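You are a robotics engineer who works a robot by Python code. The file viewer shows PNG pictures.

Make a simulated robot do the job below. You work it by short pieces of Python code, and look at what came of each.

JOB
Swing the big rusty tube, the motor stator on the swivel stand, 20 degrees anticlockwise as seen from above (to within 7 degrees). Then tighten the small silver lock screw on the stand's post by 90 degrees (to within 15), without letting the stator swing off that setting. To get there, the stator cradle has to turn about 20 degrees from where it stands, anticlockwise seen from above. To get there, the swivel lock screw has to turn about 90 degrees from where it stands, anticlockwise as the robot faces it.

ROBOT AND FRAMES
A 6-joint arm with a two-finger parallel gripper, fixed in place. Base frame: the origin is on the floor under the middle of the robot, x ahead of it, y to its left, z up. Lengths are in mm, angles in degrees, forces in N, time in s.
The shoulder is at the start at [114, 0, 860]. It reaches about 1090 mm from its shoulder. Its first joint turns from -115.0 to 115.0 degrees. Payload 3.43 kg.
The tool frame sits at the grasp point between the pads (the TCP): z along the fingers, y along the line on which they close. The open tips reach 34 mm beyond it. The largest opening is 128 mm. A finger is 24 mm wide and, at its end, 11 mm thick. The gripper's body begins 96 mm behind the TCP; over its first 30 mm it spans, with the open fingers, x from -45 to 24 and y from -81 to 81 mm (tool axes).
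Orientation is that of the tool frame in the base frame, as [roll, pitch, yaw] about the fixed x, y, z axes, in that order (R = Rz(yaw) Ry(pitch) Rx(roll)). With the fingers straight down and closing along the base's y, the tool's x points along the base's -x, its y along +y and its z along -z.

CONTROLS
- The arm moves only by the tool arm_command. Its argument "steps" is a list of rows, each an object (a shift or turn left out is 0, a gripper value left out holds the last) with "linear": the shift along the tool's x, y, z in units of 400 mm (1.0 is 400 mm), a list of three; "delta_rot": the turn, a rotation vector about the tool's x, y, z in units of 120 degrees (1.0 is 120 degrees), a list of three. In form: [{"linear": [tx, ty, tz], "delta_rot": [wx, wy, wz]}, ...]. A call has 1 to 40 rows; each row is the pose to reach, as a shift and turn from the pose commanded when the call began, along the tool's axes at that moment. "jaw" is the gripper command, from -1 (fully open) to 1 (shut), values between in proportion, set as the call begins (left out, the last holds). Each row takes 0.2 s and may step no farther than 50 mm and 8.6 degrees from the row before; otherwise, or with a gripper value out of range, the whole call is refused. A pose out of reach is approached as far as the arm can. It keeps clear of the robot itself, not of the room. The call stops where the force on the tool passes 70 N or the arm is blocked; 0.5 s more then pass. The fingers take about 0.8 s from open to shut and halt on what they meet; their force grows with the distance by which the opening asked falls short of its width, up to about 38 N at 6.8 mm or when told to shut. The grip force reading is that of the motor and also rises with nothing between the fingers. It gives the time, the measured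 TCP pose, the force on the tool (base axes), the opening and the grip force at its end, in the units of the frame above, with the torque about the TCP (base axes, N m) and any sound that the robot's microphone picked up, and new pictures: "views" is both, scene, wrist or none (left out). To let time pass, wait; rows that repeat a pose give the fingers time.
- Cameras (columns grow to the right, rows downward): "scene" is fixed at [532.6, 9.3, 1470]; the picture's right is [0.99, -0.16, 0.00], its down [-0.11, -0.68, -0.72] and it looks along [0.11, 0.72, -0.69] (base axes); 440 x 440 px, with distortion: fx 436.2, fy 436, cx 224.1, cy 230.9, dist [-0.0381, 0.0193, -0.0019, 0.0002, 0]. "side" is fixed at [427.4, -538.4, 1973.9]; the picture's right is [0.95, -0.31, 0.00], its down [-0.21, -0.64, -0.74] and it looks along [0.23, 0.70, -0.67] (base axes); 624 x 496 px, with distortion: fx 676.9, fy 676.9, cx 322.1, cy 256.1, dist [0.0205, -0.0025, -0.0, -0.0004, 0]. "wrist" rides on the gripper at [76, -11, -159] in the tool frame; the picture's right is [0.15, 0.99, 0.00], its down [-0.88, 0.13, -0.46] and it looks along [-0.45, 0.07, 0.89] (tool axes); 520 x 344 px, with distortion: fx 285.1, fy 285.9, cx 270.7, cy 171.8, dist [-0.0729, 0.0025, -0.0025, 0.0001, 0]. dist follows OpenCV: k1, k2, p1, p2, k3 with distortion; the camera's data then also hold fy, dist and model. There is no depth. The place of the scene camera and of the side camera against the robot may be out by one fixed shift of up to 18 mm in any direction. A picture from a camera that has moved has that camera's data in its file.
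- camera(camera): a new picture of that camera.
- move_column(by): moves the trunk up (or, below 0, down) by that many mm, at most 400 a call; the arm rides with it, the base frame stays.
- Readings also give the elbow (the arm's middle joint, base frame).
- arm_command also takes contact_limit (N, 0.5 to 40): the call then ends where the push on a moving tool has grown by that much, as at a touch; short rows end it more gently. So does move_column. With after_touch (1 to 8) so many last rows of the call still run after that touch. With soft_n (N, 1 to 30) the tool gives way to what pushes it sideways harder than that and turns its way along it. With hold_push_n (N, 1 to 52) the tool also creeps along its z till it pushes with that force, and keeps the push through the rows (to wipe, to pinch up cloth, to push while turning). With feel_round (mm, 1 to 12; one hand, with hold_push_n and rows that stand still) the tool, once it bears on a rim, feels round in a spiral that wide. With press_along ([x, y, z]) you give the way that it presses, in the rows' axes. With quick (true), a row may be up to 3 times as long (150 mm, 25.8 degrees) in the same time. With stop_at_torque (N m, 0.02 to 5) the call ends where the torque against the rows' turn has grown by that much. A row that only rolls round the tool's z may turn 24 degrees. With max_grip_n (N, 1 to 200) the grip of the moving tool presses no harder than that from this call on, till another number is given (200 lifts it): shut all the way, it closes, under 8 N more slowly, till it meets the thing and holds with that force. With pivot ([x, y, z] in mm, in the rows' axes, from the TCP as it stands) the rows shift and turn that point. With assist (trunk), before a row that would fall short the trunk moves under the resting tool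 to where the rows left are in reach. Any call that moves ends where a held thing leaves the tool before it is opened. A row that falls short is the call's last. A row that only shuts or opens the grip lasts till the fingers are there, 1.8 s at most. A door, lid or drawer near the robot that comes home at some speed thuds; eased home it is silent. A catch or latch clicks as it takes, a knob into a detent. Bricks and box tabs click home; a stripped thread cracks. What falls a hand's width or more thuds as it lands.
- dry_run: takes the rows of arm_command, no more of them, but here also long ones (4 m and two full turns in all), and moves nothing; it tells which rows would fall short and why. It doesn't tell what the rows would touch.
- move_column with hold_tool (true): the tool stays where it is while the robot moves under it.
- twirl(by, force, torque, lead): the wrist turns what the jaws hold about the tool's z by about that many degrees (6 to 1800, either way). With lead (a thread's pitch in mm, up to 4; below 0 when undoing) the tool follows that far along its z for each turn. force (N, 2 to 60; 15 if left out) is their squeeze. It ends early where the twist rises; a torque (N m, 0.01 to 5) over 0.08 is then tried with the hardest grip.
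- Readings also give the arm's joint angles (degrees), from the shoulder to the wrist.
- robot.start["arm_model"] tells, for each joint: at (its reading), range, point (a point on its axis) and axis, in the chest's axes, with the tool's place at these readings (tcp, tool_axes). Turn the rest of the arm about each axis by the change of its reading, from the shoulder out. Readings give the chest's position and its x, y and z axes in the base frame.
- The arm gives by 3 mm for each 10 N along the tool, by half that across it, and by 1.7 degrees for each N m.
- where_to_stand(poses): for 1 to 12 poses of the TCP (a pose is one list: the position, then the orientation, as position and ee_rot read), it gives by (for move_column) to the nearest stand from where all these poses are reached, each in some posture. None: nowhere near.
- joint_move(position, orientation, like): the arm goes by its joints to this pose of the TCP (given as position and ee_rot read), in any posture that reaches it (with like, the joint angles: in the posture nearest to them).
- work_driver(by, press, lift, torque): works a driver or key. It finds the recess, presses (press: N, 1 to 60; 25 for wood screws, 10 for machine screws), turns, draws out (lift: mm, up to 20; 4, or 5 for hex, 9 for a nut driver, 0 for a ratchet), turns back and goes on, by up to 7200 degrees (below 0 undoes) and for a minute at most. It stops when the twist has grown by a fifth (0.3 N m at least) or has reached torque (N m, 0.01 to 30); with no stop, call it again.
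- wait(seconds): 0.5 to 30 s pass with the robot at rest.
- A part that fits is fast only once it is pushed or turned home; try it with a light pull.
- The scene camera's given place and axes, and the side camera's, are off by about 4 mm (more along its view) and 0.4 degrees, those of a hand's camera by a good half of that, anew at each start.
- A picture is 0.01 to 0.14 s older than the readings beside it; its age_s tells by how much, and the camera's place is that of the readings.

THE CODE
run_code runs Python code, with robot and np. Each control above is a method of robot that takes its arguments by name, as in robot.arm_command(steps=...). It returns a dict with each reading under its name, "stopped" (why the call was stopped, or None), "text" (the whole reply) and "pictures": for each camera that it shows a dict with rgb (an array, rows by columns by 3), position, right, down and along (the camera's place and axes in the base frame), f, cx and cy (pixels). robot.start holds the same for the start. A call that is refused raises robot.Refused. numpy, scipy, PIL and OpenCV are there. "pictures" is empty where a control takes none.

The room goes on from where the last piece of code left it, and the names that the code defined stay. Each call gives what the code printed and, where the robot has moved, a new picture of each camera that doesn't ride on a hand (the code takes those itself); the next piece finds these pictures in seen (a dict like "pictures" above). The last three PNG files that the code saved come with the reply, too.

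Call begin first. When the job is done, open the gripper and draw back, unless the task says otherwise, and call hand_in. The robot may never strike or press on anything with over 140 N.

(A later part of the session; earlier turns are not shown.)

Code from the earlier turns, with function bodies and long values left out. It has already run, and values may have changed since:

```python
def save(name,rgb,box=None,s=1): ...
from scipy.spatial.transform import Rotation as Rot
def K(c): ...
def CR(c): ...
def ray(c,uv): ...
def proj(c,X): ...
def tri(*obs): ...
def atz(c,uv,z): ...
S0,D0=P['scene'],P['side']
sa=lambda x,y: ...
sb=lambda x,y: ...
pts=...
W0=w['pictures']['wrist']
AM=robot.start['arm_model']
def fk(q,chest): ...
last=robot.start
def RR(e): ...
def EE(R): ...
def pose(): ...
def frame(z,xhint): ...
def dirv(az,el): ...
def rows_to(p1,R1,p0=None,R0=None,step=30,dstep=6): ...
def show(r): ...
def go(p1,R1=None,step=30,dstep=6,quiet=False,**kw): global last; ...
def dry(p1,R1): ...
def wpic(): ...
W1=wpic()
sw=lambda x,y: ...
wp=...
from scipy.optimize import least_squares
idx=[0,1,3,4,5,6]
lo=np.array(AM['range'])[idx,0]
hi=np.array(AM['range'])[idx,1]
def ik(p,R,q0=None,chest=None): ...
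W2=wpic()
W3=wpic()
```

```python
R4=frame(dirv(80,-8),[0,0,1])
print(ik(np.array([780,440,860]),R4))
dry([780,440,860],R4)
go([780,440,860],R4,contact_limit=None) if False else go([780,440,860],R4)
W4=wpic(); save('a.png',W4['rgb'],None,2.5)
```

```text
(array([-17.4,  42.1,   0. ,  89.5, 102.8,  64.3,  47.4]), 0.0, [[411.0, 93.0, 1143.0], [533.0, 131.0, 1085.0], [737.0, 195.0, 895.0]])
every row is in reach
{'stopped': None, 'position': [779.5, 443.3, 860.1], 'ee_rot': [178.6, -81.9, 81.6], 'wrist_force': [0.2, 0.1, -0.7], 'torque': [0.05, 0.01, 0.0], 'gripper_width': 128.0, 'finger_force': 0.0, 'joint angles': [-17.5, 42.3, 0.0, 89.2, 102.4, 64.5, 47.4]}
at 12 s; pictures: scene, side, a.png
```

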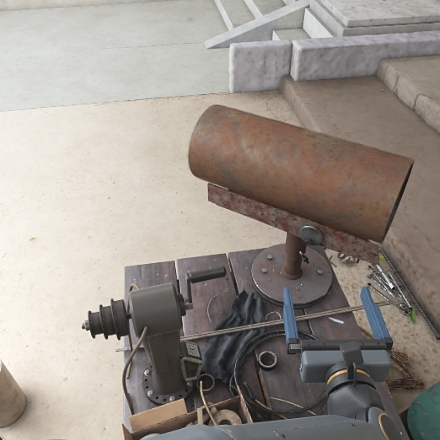

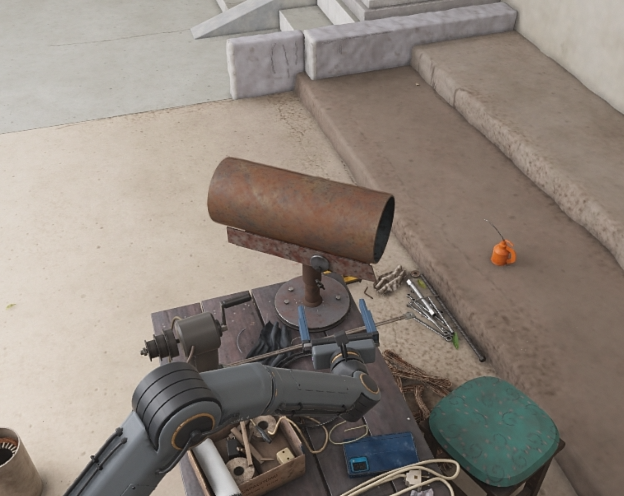

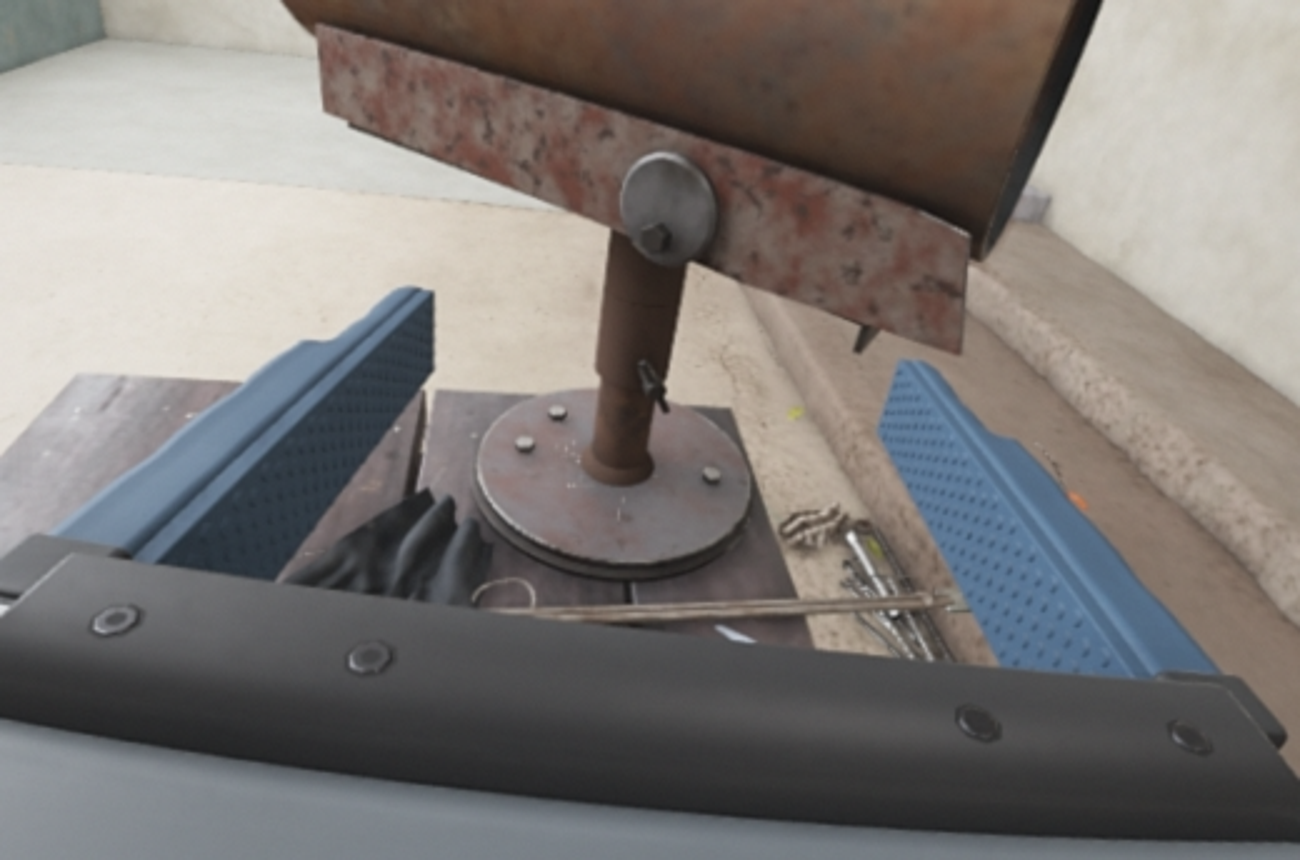

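```python
obs={'bolt1':[(W1,(750,156)),(W2,(774,187)),(W4,(557,411))],
'bolt2':[(W1,(738,121)),(W2,(786,153)),(W4,(524,443))],
'bolt3':[(W1,(634,170)),(W2,(650,163)),(W3,(497,124)),(W4,(711,474))],
'Rbot':[(W1,(444,267)),(W2,(488,230)),(W3,(544,347)),(W4,(962,353))],
'Rtop':[(W1,(446,312)),(W2,(494,289)),(W3,(610,359)),(W4,(970,234))],
'Lbot':[(W1,(879,267)),(W2,(941,342)),(W4,(323,112))],
'Ltop':[(W1,(879,316)),(W4,(317,25))],
'screwroot':[(W1,(657,208)),(W2,(698,219)),(W3,(579,84)),(W4,(644,366))],
'screwhead':[(W1,(638,199)),(W2,(686,204)),(W3,(554,96)),(W4,(655,390))],
'fin':[(W1,(489,252)),(W2,(545,226)),(W3,(553,279)),(W4,(856,352))],
'discbolt':[(W2,(666,269)),(W3,(640,135)),(W4,(653,239))],
'crank':[(W1,(580,158)),(W2,(928,208))],
'postbase':[(W1,(686,145)),(W2,(717,156)),(W3,(507,38)),(W4,(619,463))]}
X={}
for k,v in obs.items():
    X[k],e=tri(*[(c,sw(*uv)) for c,uv in v]);print(k,X[k],e)
d=X['Rbot']-X['Lbot'];print(np.degrees(np.arctan2(d[1],d[0])),np.linalg.norm(d))
save('a.png',W4['rgb'],(225,120,295,200),12)
save('b.png',W3['rgb'],(190,0,260,70),12)
```

```text
bolt1 [769.2 763.  636.6] [3.1, 7.1, 4.4]
bolt2 [744.3 719.1 636.8] [2.9, 6.5, 4.1]
bolt3 [880.1 689.  636.1] [3.5, 7.1, 4.3, 4.9]
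Rbot [916.4 524.6 838. ] [1.4, 4.7, 3.3, 3.1]
Rtop [906.9 534.7 884.4] [2.6, 5.3, 4.5, 3.7]
Lbot [615.1 775.9 840.5] [2.8, 5.0, 2.7]
Ltop [613.5 777.2 889.7] [0.8, 0.8]
screwroot [818.2 685.3 726.5] [2.9, 5.9, 3.6, 4.2]
screwhead [823.4 664.4 723. ] [3.7, 4.6, 5.3, 4.0]
fin [885.5 551.6 820.9] [1.8, 5.1, 3.2, 3.3]
discbolt [794.8 590.3 849.6] [7.2, 5.6, 1.6]
crank [605.6 487.3 927.9] [0.4, 0.4]
postbase [814.5 708.8 628.5] [3.3, 6.5, 3.1, 4.7]
-39.8298782778862 392.351411364863
at 12 s; pictures: a.png, b.png
```

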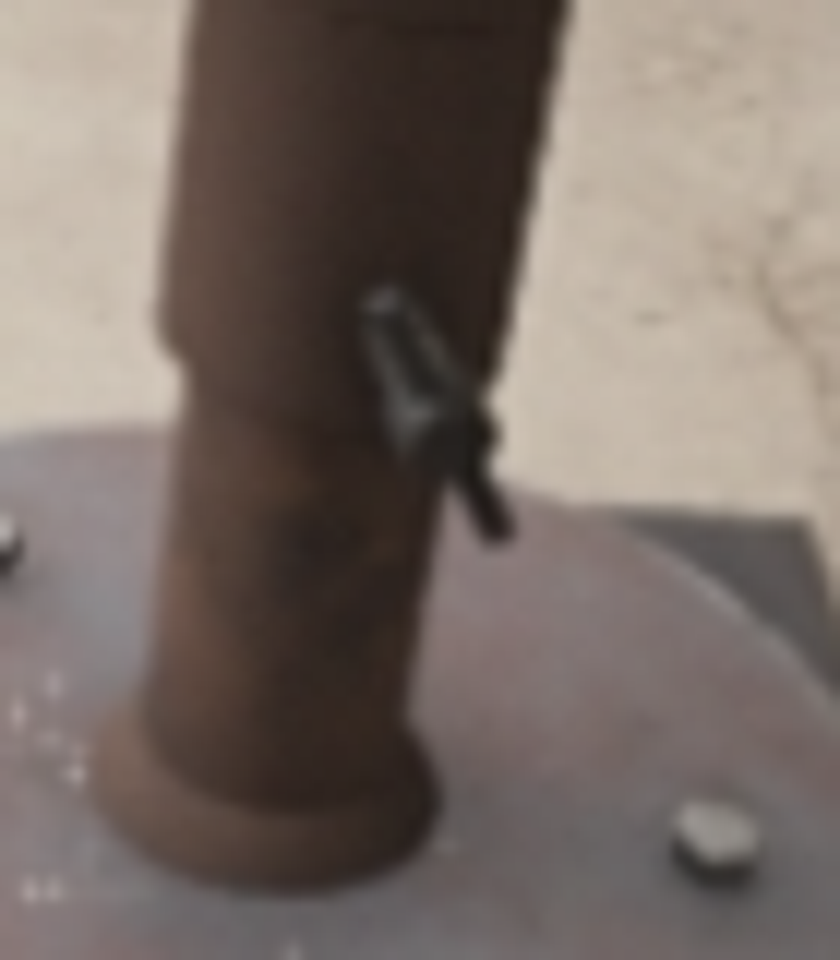

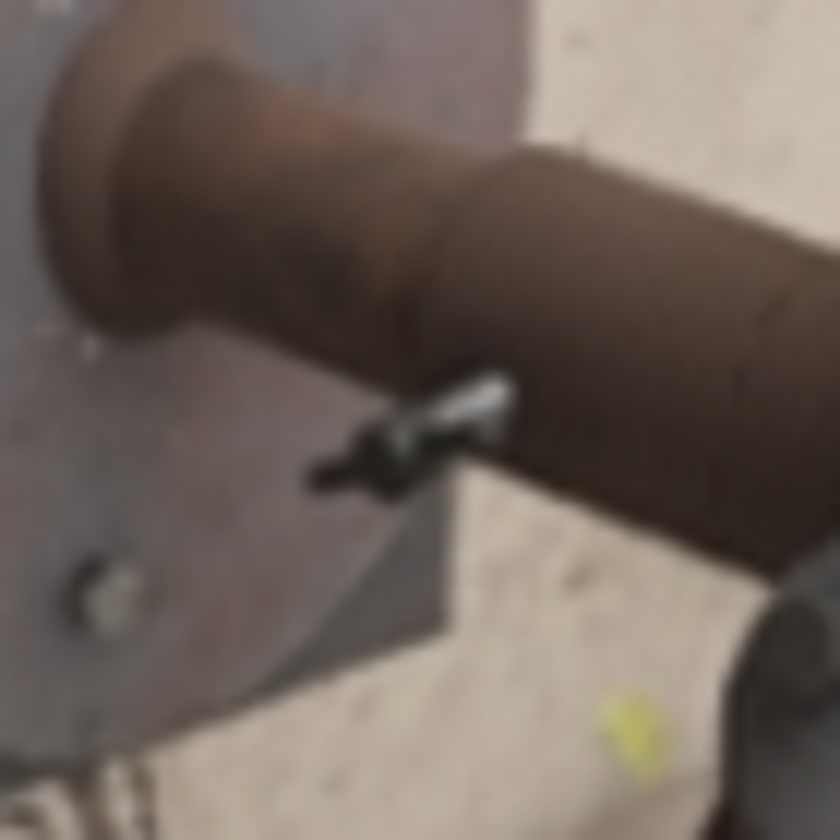

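```python
R5=frame(dirv(88,-3),[0,0,1])
print(ik(np.array([805,560,745]),R5))
go([795,490,770],R5)
go([805,575,740],R5,step=15)
W5=wpic(); save('a.png',W5['rgb'],None,2.5)
u=proj(W5,X['screwhead'])[0].astype(int);print(u)
save('b.png',W5['rgb'],(u[0]-35,u[1]-35,u[0]+35,u[1]+35),14)
```

```text
(array([-24.4,  65.8,   0. ,  63.8, 105.2,  67.9,  48.1]), 0.0, [[478.0, 165.0, 994.0], [596.0, 219.0, 940.0], [796.0, 309.0, 758.0]])
{'stopped': None, 'position': [794.2, 489.7, 769.8], 'ee_rot': [177.9, -87.2, 90.0], 'wrist_force': [0.3, -0.6, -0.3], 'torque': [0.01, -0.01, 0.03], 'gripper_width': 128.0, 'finger_force': 0.0, 'joint angles': [-19.6, 58.8, 0.0, 74.8, 103.2, 72.5, 44.8]}
{'stopped': None, 'position': [806.0, 574.1, 741.0], 'ee_rot': [-175.8, -87.1, 83.9], 'wrist_force': [1.4, 0.0, -0.4], 'torque': [0.01, 0.02, -0.01], 'gripper_width': 128.0, 'finger_force': 0.0, 'joint angles': [-25.3, 67.2, 0.0, 61.5, 105.4, 67.1, 49.1]}
[283 136]
at 15 s; pictures: scene, side, a.png, b.png
```

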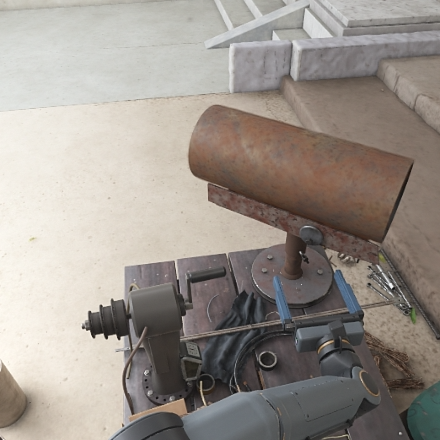

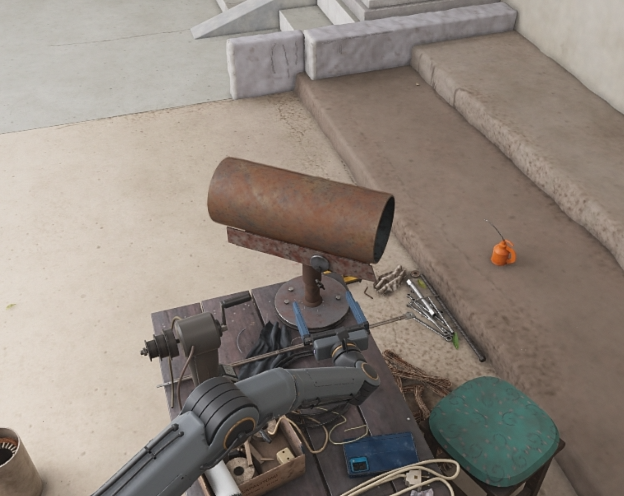

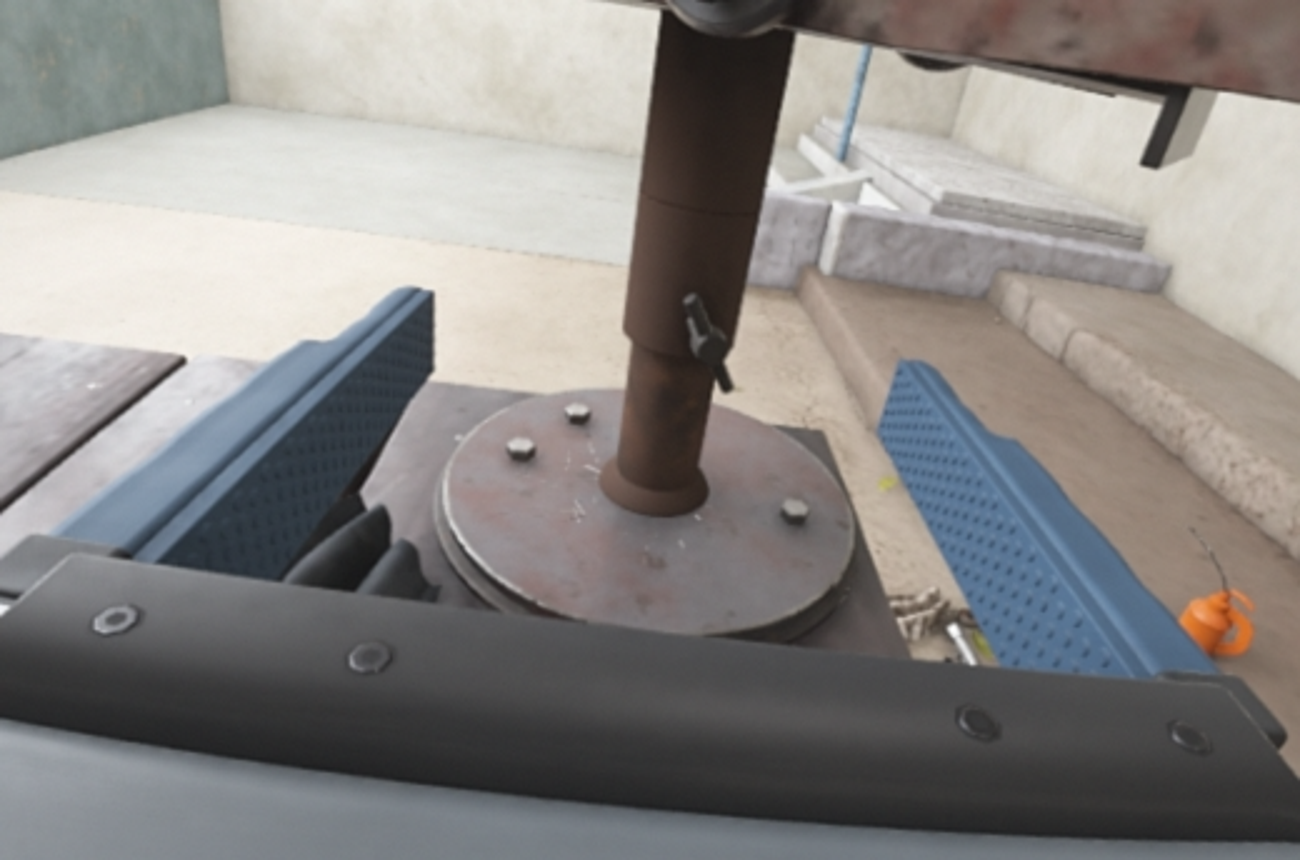

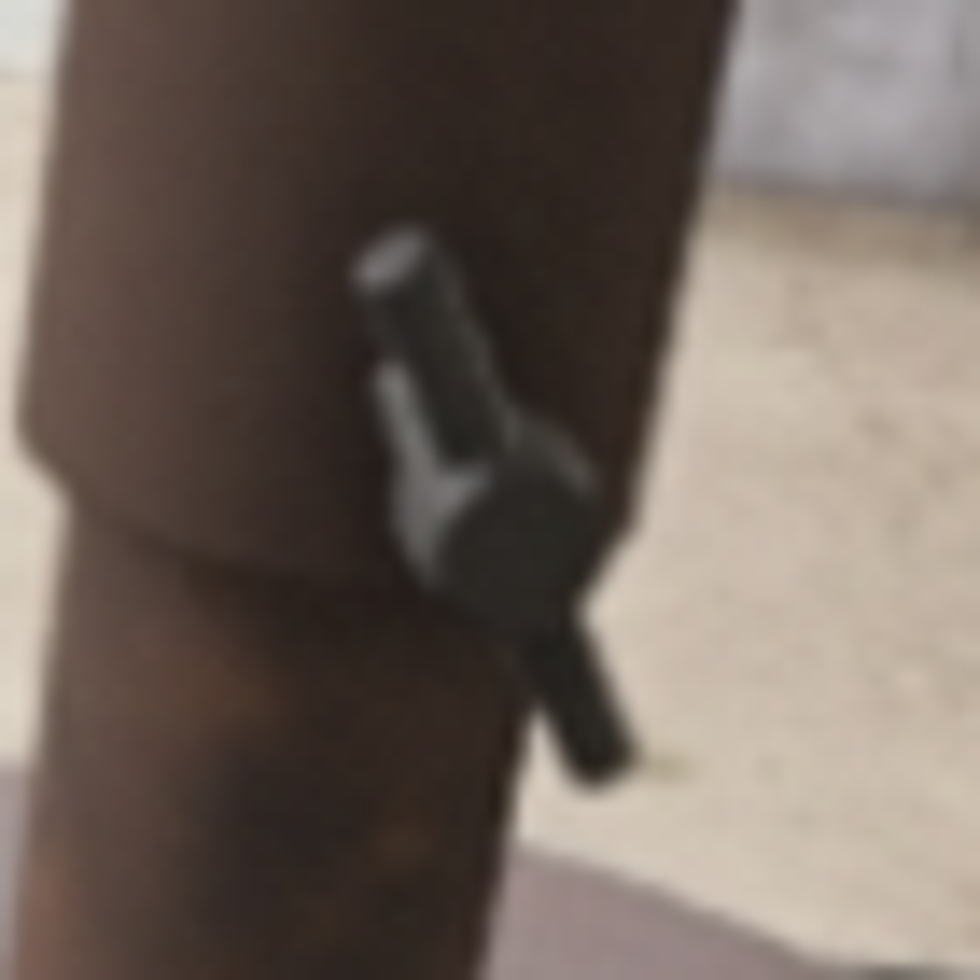

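```python
def roll(R,a): return R@Rot.from_euler('z',a,degrees=True).as_matrix()
def crop(name,W,Xp,h=35,s=14):
    u=np.round(proj(W,Xp)[0]).astype(int);box=(u[0]-h,u[1]-h,u[0]+h,u[1]+h);save(name,W['rgb'],box,s);print(name,box,s);return box
go([810,575,755],roll(R5,-65))
W6=wpic(); crop('a.png',W6,X['screwhead'])
go([815,575,755],roll(R5,0),quiet=True)
go([835,575,755],roll(R5,65))
W7=wpic(); crop('b.png',W7,X['screwhead'])
im=np.vstack([W6['rgb'],W7['rgb']]);save('c.png',im,None,2.5)
```

```text
{'stopped': None, 'position': [808.1, 576.0, 754.3], 'ee_rot': [93.3, -24.7, 176.6], 'wrist_force': [0.4, 0.3, -0.1], 'torque': [0.01, -0.02, 0.02], 'gripper_width': 128.0, 'finger_force': 0.0, 'joint angles': [-25.4, 66.4, 0.0, 61.1, 105.1, 66.7, -15.2]}
a.png (np.int64(211), np.int64(106), np.int64(281), np.int64(176)) 14
{'stopped': None, 'position': [833.9, 575.6, 753.7], 'ee_rot': [-93.4, -25.3, -0.6], 'wrist_force': [-0.4, 0.7, -0.7], 'torque': [0.02, 0.01, 0.0], 'gripper_width': 128.0, 'finger_force': 0.0, 'joint angles': [-24.5, 70.1, 0.0, 53.2, 102.6, 66.3, 119.4]}
b.png (np.int64(250), np.int64(115), np.int64(320), np.int64(185)) 14
at 23 s; pictures: scene, side, a.png, b.png, c.png
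```

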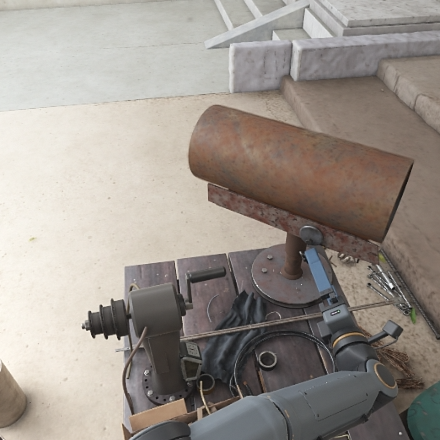

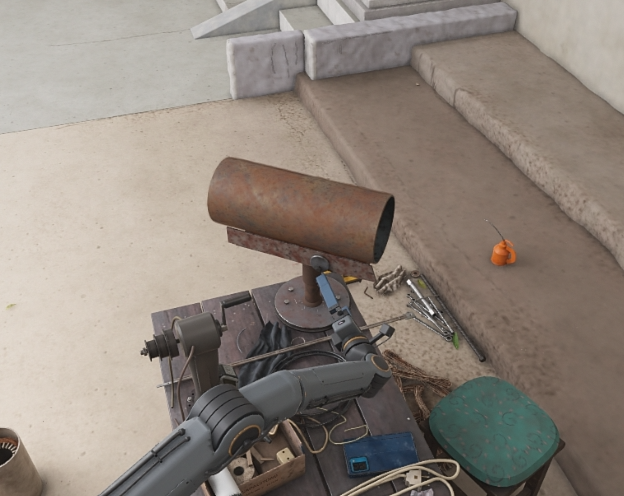

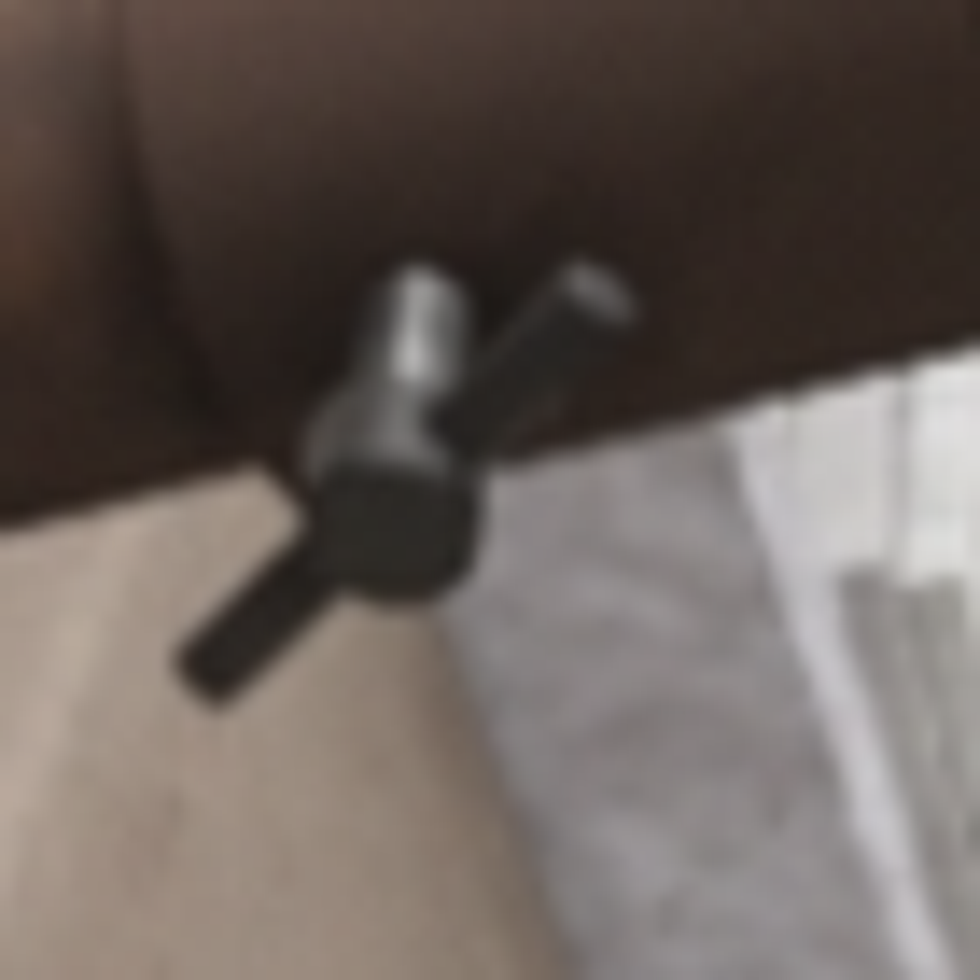

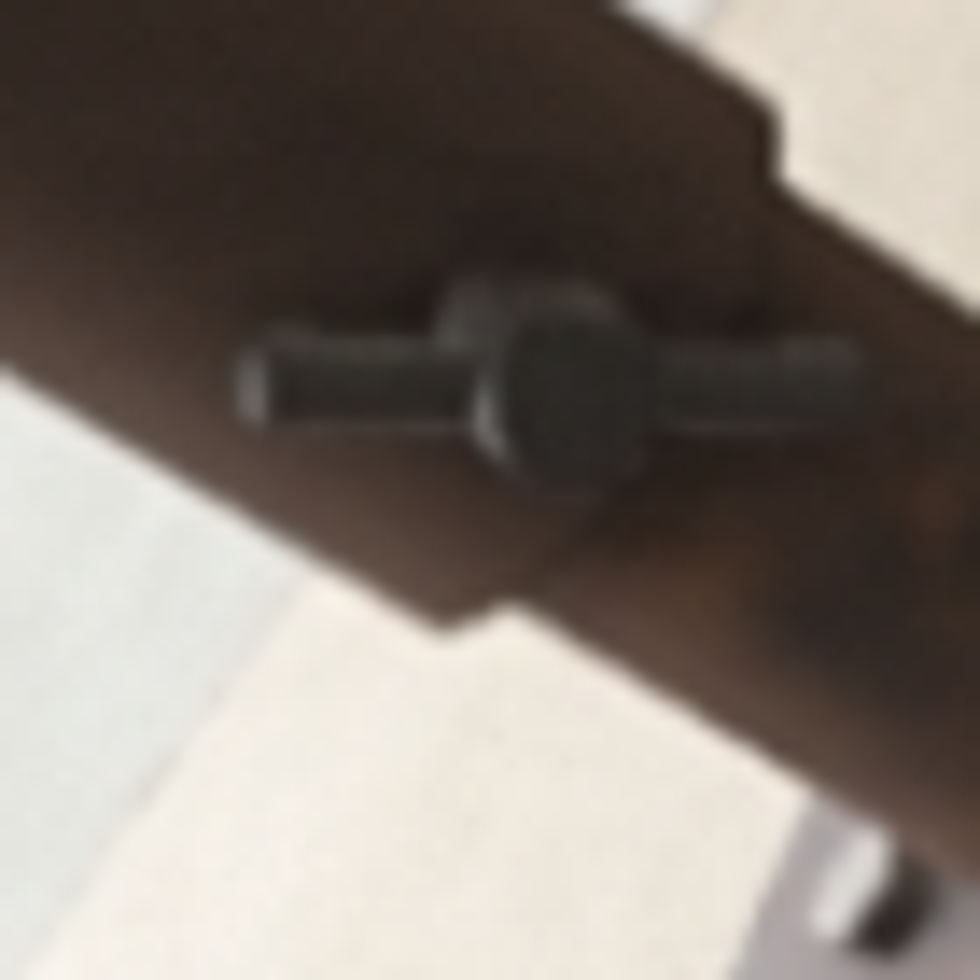

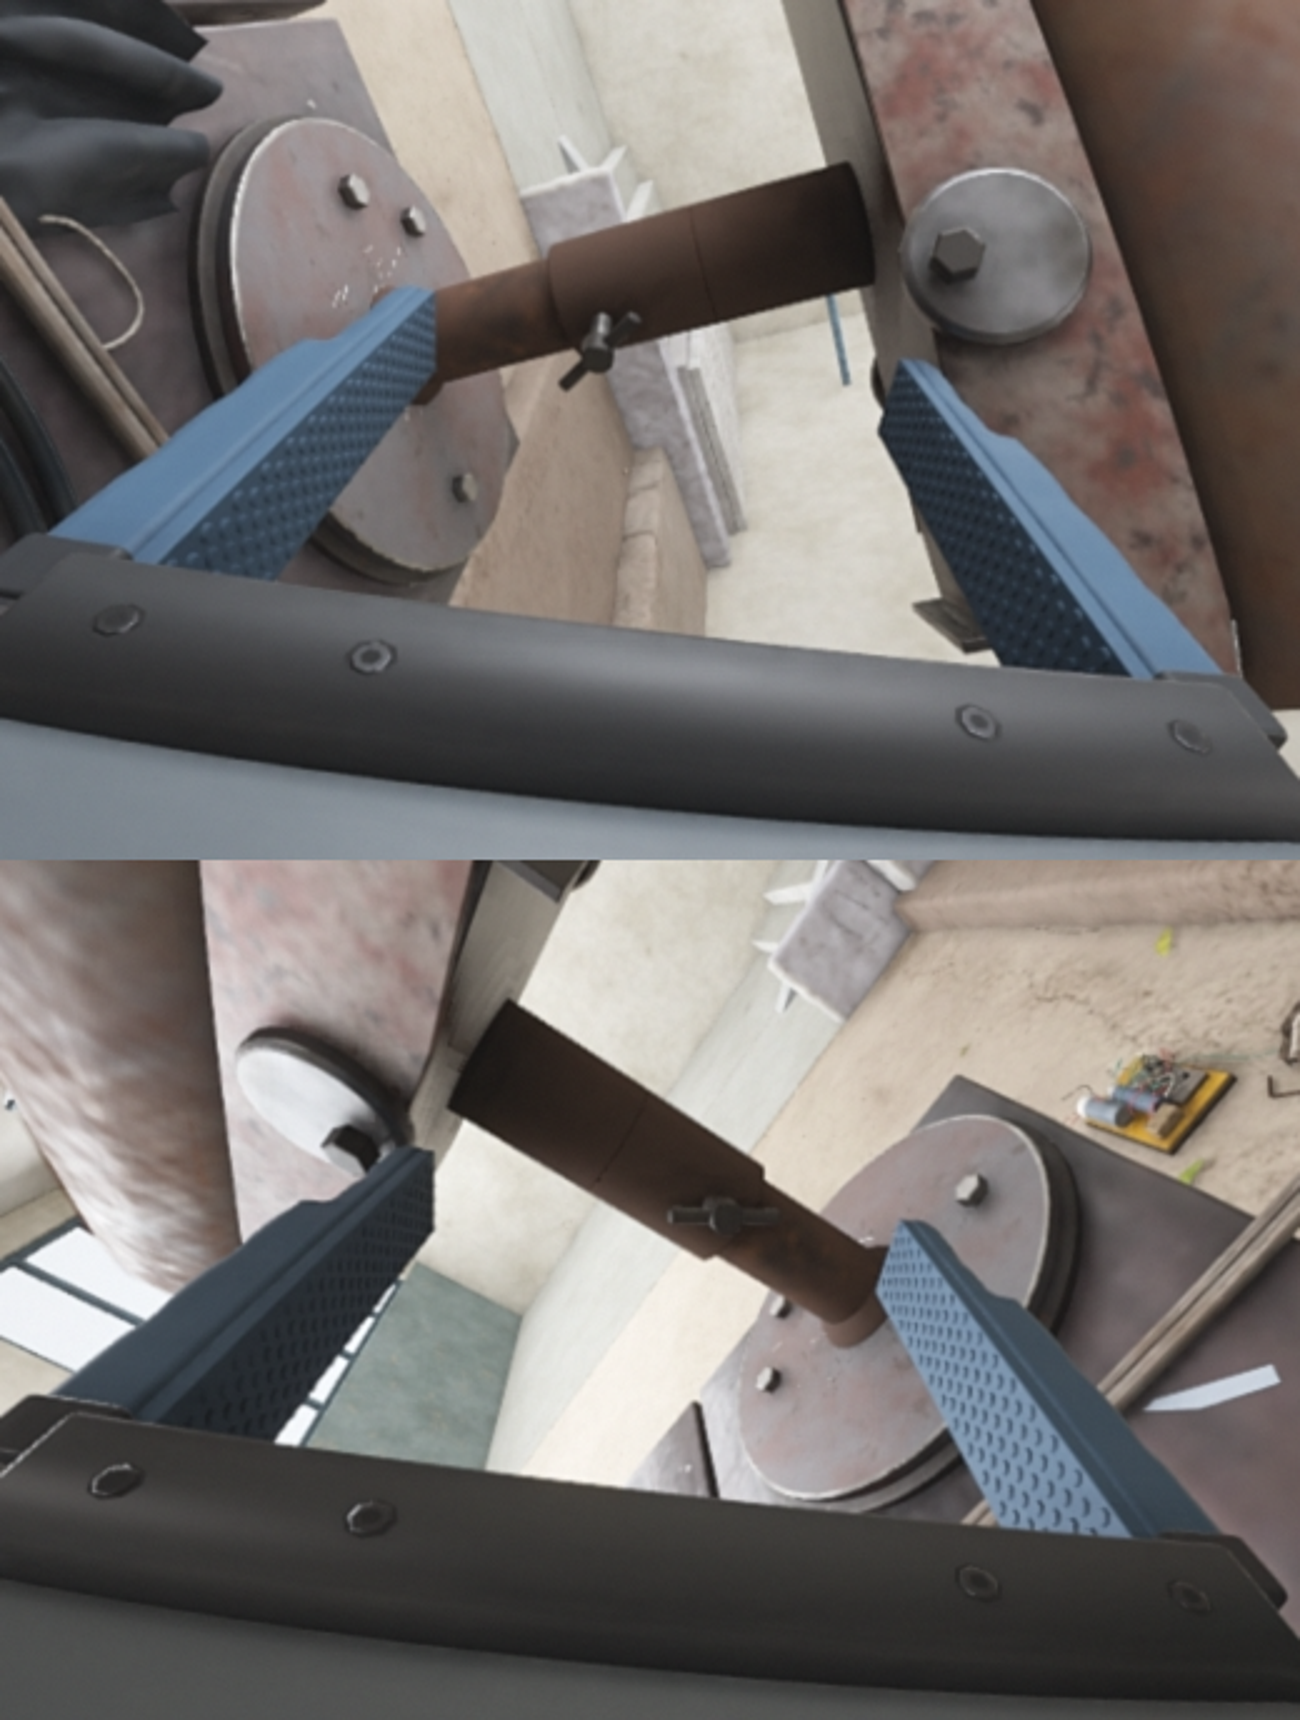

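```python
go([825,490,755],step=20)
def cp(box,s,x,y): return (box[0]+x/s-0.5,box[1]+y/s-0.5)
b5=(248,101);b6=(211,106);b7=(250,115)
O={k:[(c,sw(*uv)) for c,uv in v] for k,v in obs.items() if k in ['bolt1','bolt2','bolt3','Rbot','Rtop','Lbot','Ltop','fin']}
O['bolt1']+=[(W5,sw(577,411)),(W6,sw(416,219))]
O['bolt2']+=[(W5,sw(520,447)),(W6,sw(356,190)),(W7,sw(766,1378-860))]
O['bolt3']+=[(W5,sw(795,509)),(W6,sw(467,488)),(W7,sw(968,1189-860))]
O['bartop']=[(W5,cp(b5,14,392,258)),(W6,cp(b6,14,600,292)),(W7,cp(b7,14,255,387)),(W4,cp((225,120),12,383,300))]
O['barbot']=[(W5,cp(b5,14,603,765)),(W6,cp(b6,14,200,685)),(W7,cp(b7,14,855,385)),(W4,cp((225,120),12,497,535)),(W3,cp((190,0),12,312,480))]
O['face']=[(W5,cp(b5,14,520,548)),(W6,cp(b6,14,393,530)),(W7,cp(b7,14,582,405))]
O['discbolt']=[(W4,sw(653,239)),(W6,sw(960,252))]
def corr(c,x):
    c=dict(c);R=CR(c).T
    c['position']=np.array(c['position'])+R@x[:3]
    R2=R@Rot.from_rotvec(np.radians(x[3:6])).as_matrix()
    c['right'],c['down'],c['along']=R2.T
    return c
def BA(O):
    ks=list(O);X0=np.array([tri(*O[k])[0] for k in ks])
    def f(x):
        r=[x[:3]/2.5*0.7,x[3:6]/0.3*0.7]
        for i,k in enumerate(ks):
            for c,uv in O[k]: r.append(proj(corr(c,x[:6]),x[6+3*i:9+3*i])[0]-uv)
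        return np.concatenate(r)
    s=least_squares(f,np.r_[np.zeros(6),X0.ravel()])
    print('cam',s.x[:6].round(2),'rms',np.sqrt(np.mean(s.fun[6:]**2)).round(2))
    out={k:s.x[6+3*i:9+3*i] for i,k in enumerate(ks)}
    for k in ks: print(k,out[k].round(1),[np.round(proj(corr(c,s.x[:6]),out[k])[0]-uv,1).tolist() for c,uv in O[k]])
    return s.x[:6],out
cx,Y=BA(O)
b=Y['bartop']-Y['barbot'];print(b,np.linalg.norm(b),(Y['bartop']+Y['barbot'])/2)
```

```text
{'stopped': None, 'position': [825.1, 490.0, 756.0], 'ee_rot': [-93.4, -25.2, -0.8], 'wrist_force': [-0.2, 0.2, -0.4], 'torque': [0.0, -0.01, -0.03], 'gripper_width': 128.0, 'finger_force': 0.0, 'joint angles': [-18.8, 63.7, 0.0, 66.6, 101.5, 72.2, 113.2]}
cam [ 0.4   0.12 -0.07 -0.21  0.59  0.07] rms 0.48
bolt1 [773.6 785.  619.7] [[0.4, -1.0], [0.2, 0.9], [0.2, 0.8], [-0.6, -0.7], [0.2, 0.8]]
bolt2 [748.1 740.2 619.3] [[0.7, -0.8], [0.1, 0.8], [0.5, 1.1], [-0.2, -0.5], [0.2, 0.5], [-0.4, 0.2]]
bolt3 [891.8 710.6 618.4] [[-0.1, -1.1], [-0.4, 0.7], [-0.3, -0.3], [1.0, 0.6], [-0.4, -0.5], [0.0, -0.3], [0.0, -0.1]]
Rbot [926.5 537.  831.1] [[0.0, -0.4], [-0.7, 0.3], [0.0, -0.2], [-0.2, -0.1]]
Rtop [915.5 546.7 879.3] [[0.6, -0.8], [-0.3, -0.6], [0.5, 0.1], [0.2, -0.2]]
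Lbot [613.9 790.6 835.8] [[-0.1, -0.6], [-0.6, 1.6], [-0.5, 0.6]]
Ltop [615.3 791.5 885.7] [[-0.2, 0.7], [-0.3, 0.4]]
fin [893.8 564.6 813.6] [[0.1, -0.7], [-0.2, 0.2], [-0.1, -0.5], [0.4, -0.3]]
bartop [817.8 678.4 733.6] [[-0.1, -0.4], [-0.1, -0.0], [0.0, -0.1], [0.2, 0.5]]
barbot [839.9 681.8 695.6] [[-0.0, -0.3], [0.2, -0.3], [0.4, 0.4], [0.7, 0.2], [0.1, -0.2]]
face [829.8 675.3 714.6] [[-0.1, -0.1], [-0.3, 0.2], [-0.2, -0.1]]
discbolt [801.7 614.8 838.5] [[-0.1, -0.0], [-0.0, 0.1]]
[-22.03795171  -3.3197947   37.93896346] 44.00065114454694 [828.84426773 680.10443191 714.6191921 ]
at 24 s; pictures: scene, side
```

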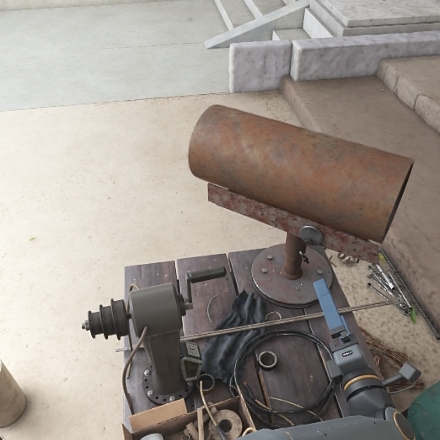

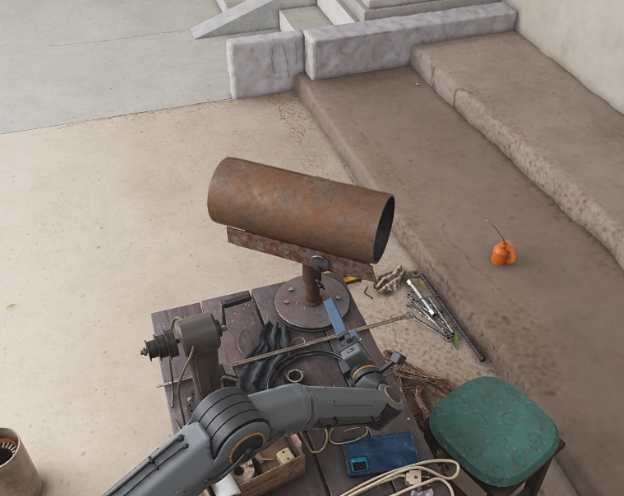

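```python
edges=[(W5,[(623,328),(641,195),(660,20),(762,210),(795,40)]),(W6,[(552,245),(690,206),(845,162),(720,320),(872,285)]),(W7,[(765,308),(642,230),(510,140),(705,398),(595,332),(450,245)]),(W4,[(595,368),(611,235),(671,360),(687,268)]),(W1,[(648,258),(697,258)])]
def f(x):
    r=[]
    for c,l in edges:
        for uv in l:
            o,d=ray(corr(c,cx),sw(*uv));h=d[:2]/np.linalg.norm(d[:2]);v=x[:2]-o[:2]
            r.append(abs(h[0]*v[1]-h[1]*v[0])-x[2])
    return np.array(r)
s=least_squares(f,[822,730,25]);print(s.x,s.fun.round(1))
C=s.x[:2]
bc=(Y['bartop']+Y['barbot'])/2
v=bc[:2]-C;print('screw az',np.degrees(np.arctan2(v[1],v[0])),np.linalg.norm(v))
d=Y['Rbot']-Y['Lbot'];a0=np.degrees(np.arctan2(d[1],d[0]));print(a0)
u=dirv(a0,0)[:2];n=dirv(a0+90,0)[:2]
for k in ['Rbot','Rtop','Lbot','Ltop','fin','discbolt']: print(k,((Y[k][:2]-C)@u).round(1),((Y[k][:2]-C)@n).round(1),Y[k][2].round(1))
def cr(s_,t_,z,ang=0):
    return np.r_[C+s_*dirv(a0+ang,0)[:2]+t_*dirv(a0+ang+90,0)[:2],z]
for ang in (0,10,20):
    tip=cr(160,-80,856,ang);Rp=frame(dirv(55,0),[0,0,1]);print(tip,ik(tip-34*Rp[:,2],Rp))
```

```text
[820.64561582 729.00953584  25.57467757] [ 0.3 -0.6  0.5  1.2  0.8  0.9  0.5  0.6 -0.9  0.8 -0.6 -1.7 -0.2 -0.3
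 -0.6 -1.1  0.7 -0.7  0.3  0.4 -0.3 -0.5]
screw az -80.48319747778774 49.58756985073832
-39.05392441208641
Rbot 203.2 -82.4 831.1
Rtop 188.5 -81.8 879.3
Lbot -199.4 -82.4 835.8
Ltop -198.9 -80.9 885.7
fin 160.4 -81.6 813.6
discbolt 57.2 -100.6 838.5
[894.49002577 566.07702491 856.        ] (array([-28.3,  50.9,   0. ,  78.7, 141.8,  46.5,  28.5]), 0.0, [[423.0, 167.0, 1092.0], [537.0, 228.0, 1038.0], [731.0, 333.0, 856.0]])
[921.66109686 581.37528307 856.        ] (array([-28.4,  54.9,   0. ,  70.7, 139.3,  43.4,  32. ]), 0.0, [[437.0, 174.0, 1067.0], [554.0, 237.0, 1022.0], [758.0, 348.0, 856.0]])
[945.76286368 601.1593333  856.        ] (array([-28.8,  59.4,   0. ,  61.7, 136.4,  39.8,  36.2]), 0.0, [[449.0, 184.0, 1038.0], [568.0, 250.0, 1003.0], [782.0, 368.0, 856.0]])
at 24 s; pictures: none, as the robot has not moved
```

```python
Rp=frame(dirv(a0+90,0),[0,0,1])
go([810,450,810],frame(dirv(75,0),[0,0,1]),jaw=1.0)
tip=cr(160,-82-45,857)
go(tip-34*Rp[:,2],Rp,step=20)
go(tip-34*Rp[:,2],Rp,step=20)
W8=wpic(); save('a.png',W8['rgb'],None,2.5)
print(proj(corr(W8,cx),[Y['Rbot'],Y['Rtop'],Y['fin'],pose()[0]+34*pose()[1][:,2]])*2.5+1.25)
```

```text
{'stopped': None, 'position': [810.2, 448.6, 810.3], 'ee_rot': [123.2, -89.8, 131.9], 'wrist_force': [-0.5, -0.8, -0.1], 'torque': [-0.09, 0.0, -0.03], 'gripper_width': 0.1, 'finger_force': 27.3, 'joint angles': [-18.0, 51.0, 0.0, 86.6, 115.5, 68.5, 37.3]}
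{'stopped': None, 'position': [844.5, 503.6, 855.2], 'ee_rot': [-91.0, -89.9, -37.9], 'wrist_force': [0.8, -0.1, -0.4], 'torque': [0.0, 0.01, 0.0], 'gripper_width': 0.1, 'finger_force': 28.3, 'joint angles': [-28.3, 45.2, 0.0, 90.4, 149.6, 49.8, 20.9]}
{'stopped': None, 'position': [842.3, 502.9, 857.4], 'ee_rot': [-91.7, -89.8, -37.3], 'wrist_force': [0.3, 0.0, -0.8], 'torque': [-0.03, -0.03, -0.02], 'gripper_width': 0.1, 'finger_force': 27.5, 'joint angles': [-28.4, 44.9, 0.0, 90.6, 149.7, 49.7, 20.9]}
[[776.84297141 397.77596845]
 [763.78738649 262.6786718 ]
 [655.45370082 423.9542076 ]
 [668.51946688 361.46307385]]
at 29 s; pictures: scene, side, a.png
```

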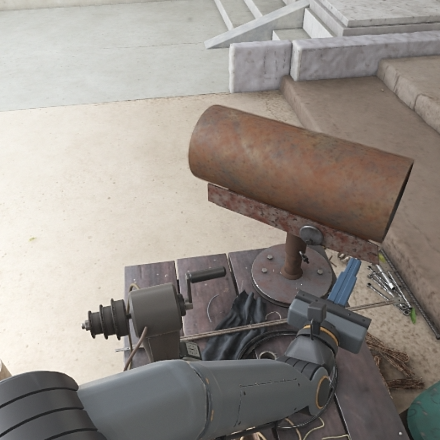

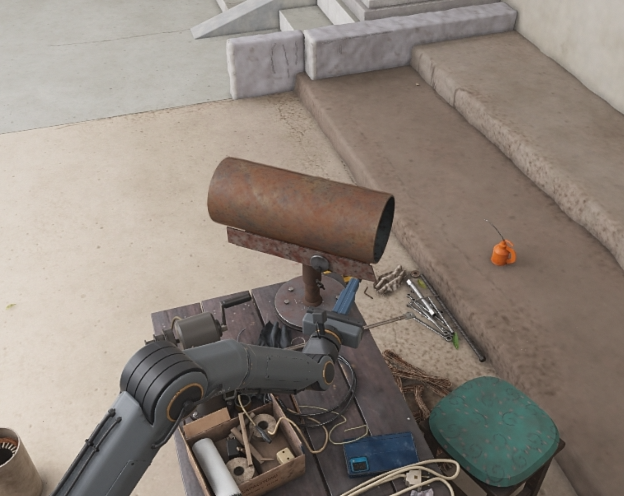

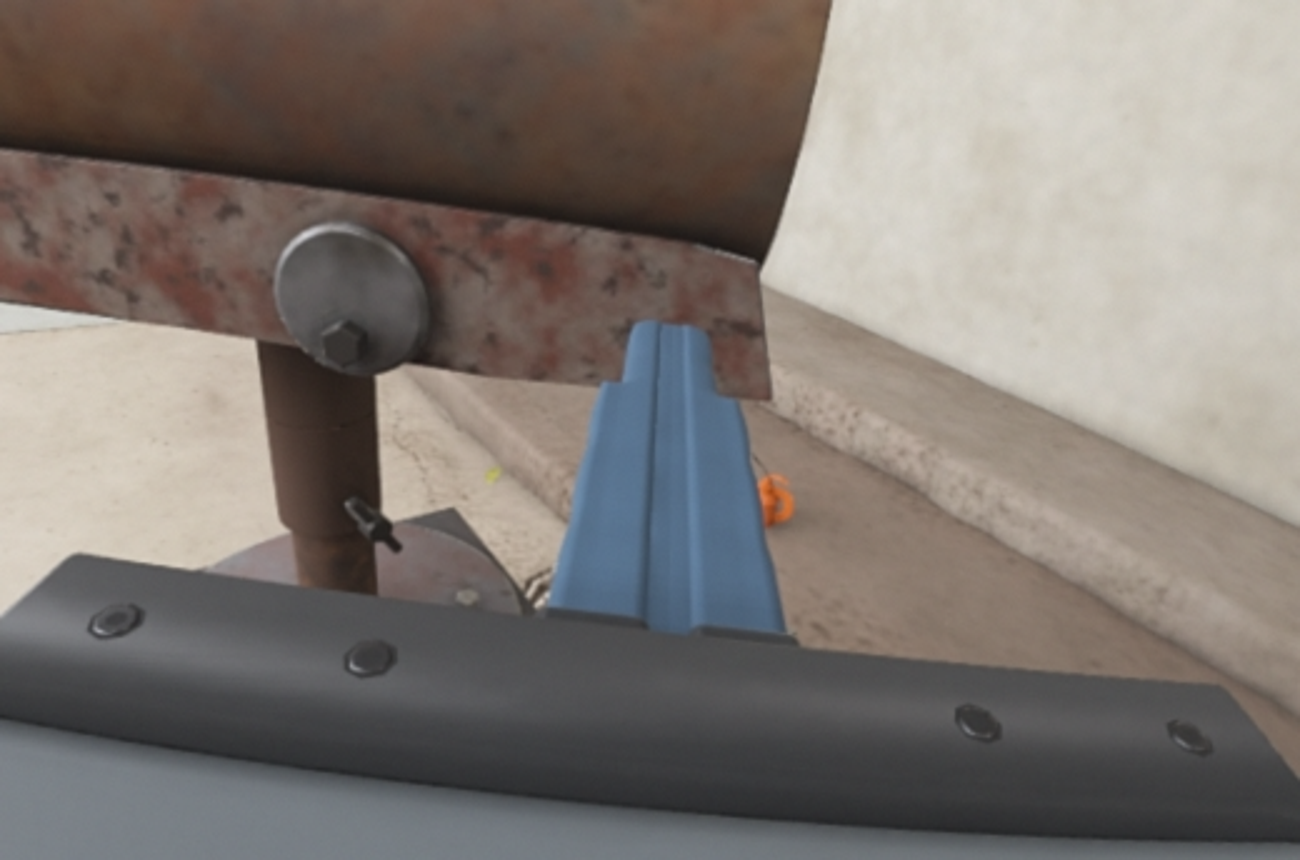

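```python
def tipc():
    p,R=pose();t=p+34*R[:,2];return t
def st(t,ang=0):
    v=t[:2]-C;return (v@dirv(a0+ang,0)[:2]).round(1),(v@dirv(a0+ang+90,0)[:2]).round(1),t[2].round(1)
go(cr(160,-82-12,857)-34*Rp[:,2],Rp,step=5,contact_limit=3)
print(st(tipc()))
go(cr(160,-82+5,857)-34*Rp[:,2],Rp,step=1.5,contact_limit=3)
print(st(tipc()));print(last['text'])
W9=wpic(); save('a.png',W9['rgb'],None,2.5)
print(proj(corr(W9,cx),[Y['Rbot'],Y['Rtop'],Y['discbolt']])*2.5+1.25)
```

```text
{'stopped': None, 'position': [863.4, 529.0, 855.9], 'ee_rot': [-99.8, -89.8, -29.2], 'wrist_force': [0.2, -1.1, 0.5], 'torque': [0.01, -0.01, 0.0], 'gripper_width': 0.1, 'finger_force': 27.5, 'joint angles': [-29.4, 48.3, 0.0, 83.8, 149.4, 46.4, 22.4]}
(np.float64(159.2), np.float64(-94.4), np.float64(855.9))
{'stopped': "stopped in row 7: the force on the tool changed by as much as was asked; the commanded pose now lies on the row's line, as far along as the tool got", 'position': [869.6, 534.2, 858.0], 'ee_rot': [-83.1, -89.8, -45.8], 'wrist_force': [-0.5, 0.5, -0.1], 'torque': [0.02, -0.02, 0.01], 'gripper_width': 0.1, 'finger_force': 27.9, 'joint angles': [-29.6, 49.1, 0.0, 82.1, 149.3, 45.6, 22.8]}
(np.float64(160.7), np.float64(-86.4), np.float64(858.0))
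clock: 32.3
position: [869.6, 534.2, 858.0]
ee_rot: [-83.1, -89.8, -45.8]
wrist_force: [-0.5, 0.5, -0.1]
torque: [0.02, -0.02, 0.01]
gripper_width: 0.1
finger_force: 27.9
joint angles: [-29.6, 49.1, 0.0, 82.1, 149.3, 45.6, 22.8]
elbow: [411.7, 169.8, 1102.1]
joints allow a turn about the tool's z of: [150.0, -190.0]
trunk travel left (down, up): [-375.0, 415.0]
chest position: [113.6, -0.3, 859.1]
chest axes: [[1.0, 0.0, -0.0001], [0.0, 1.0, -0.0001], [0.0001, 0.0001, 1.0]]
stopped in row 7: the force on the tool changed by as much as was asked; the commanded pose now lies on the row's line, as far along as the tool got
[[792.92846288 456.49397718]
 [779.21780639 302.57887742]
 [295.07431662 399.62249341]]
at 32 s; pictures: scene, side, a.png
```

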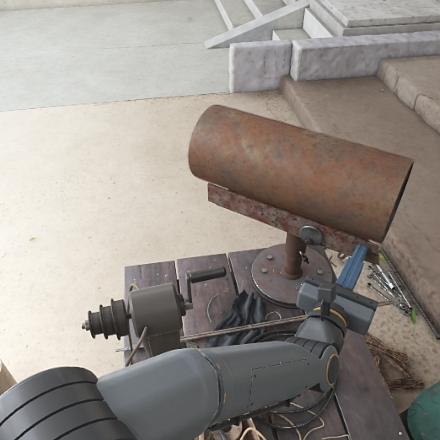

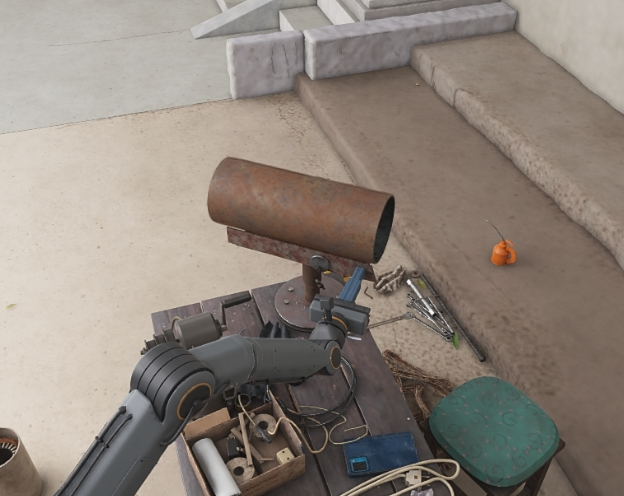

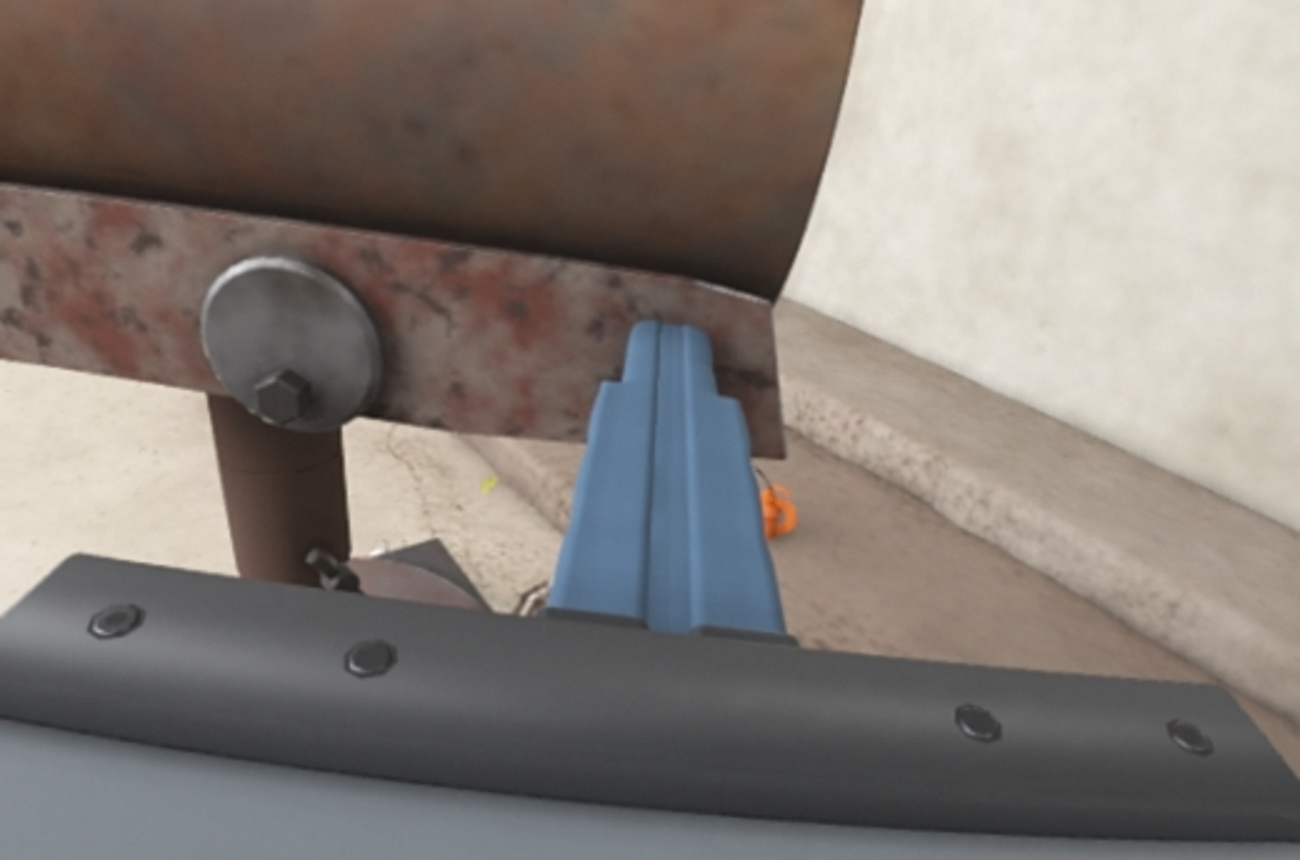

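```python
def arc_rows(axis_pt,axis,ang,n):
    p0,R0=pose();rows=[]
    for i in range(1,n+1):
        Q=Rot.from_rotvec(np.array(axis)*np.radians(ang*i/n)).as_matrix()
        p=axis_pt+Q@(p0-axis_pt)
        rows.append({'linear':list(R0.T@(p-p0)/400),'delta_rot':list(Rot.from_matrix(R0.T@Q@R0).as_rotvec(degrees=True)/120)})
    return rows
t0=tipc().copy()
def swung():
    a=tipc()[:2]-C;b=t0[:2]-C
    return np.degrees(np.arctan2(a[1],a[0])-np.arctan2(b[1],b[0]))
last=robot.arm_command(steps=arc_rows(np.r_[C,857],[0,0,1],6,14),contact_limit=20);show(last);print(swung())
W10=wpic(); save('a.png',W10['rgb'],None,2.5)
```

```text
{'stopped': None, 'position': [889.7, 540.2, 857.7], 'ee_rot': [134.8, -89.9, 102.6], 'wrist_force': [-4.9, -0.9, 0.6], 'torque': [-0.02, -0.01, 0.04], 'gripper_width': 0.1, 'finger_force': 28.2, 'joint angles': [-27.3, 53.0, 0.0, 74.3, 136.5, 46.4, 33.1]}
5.946867319634133
at 36 s; pictures: scene, side, a.png
```

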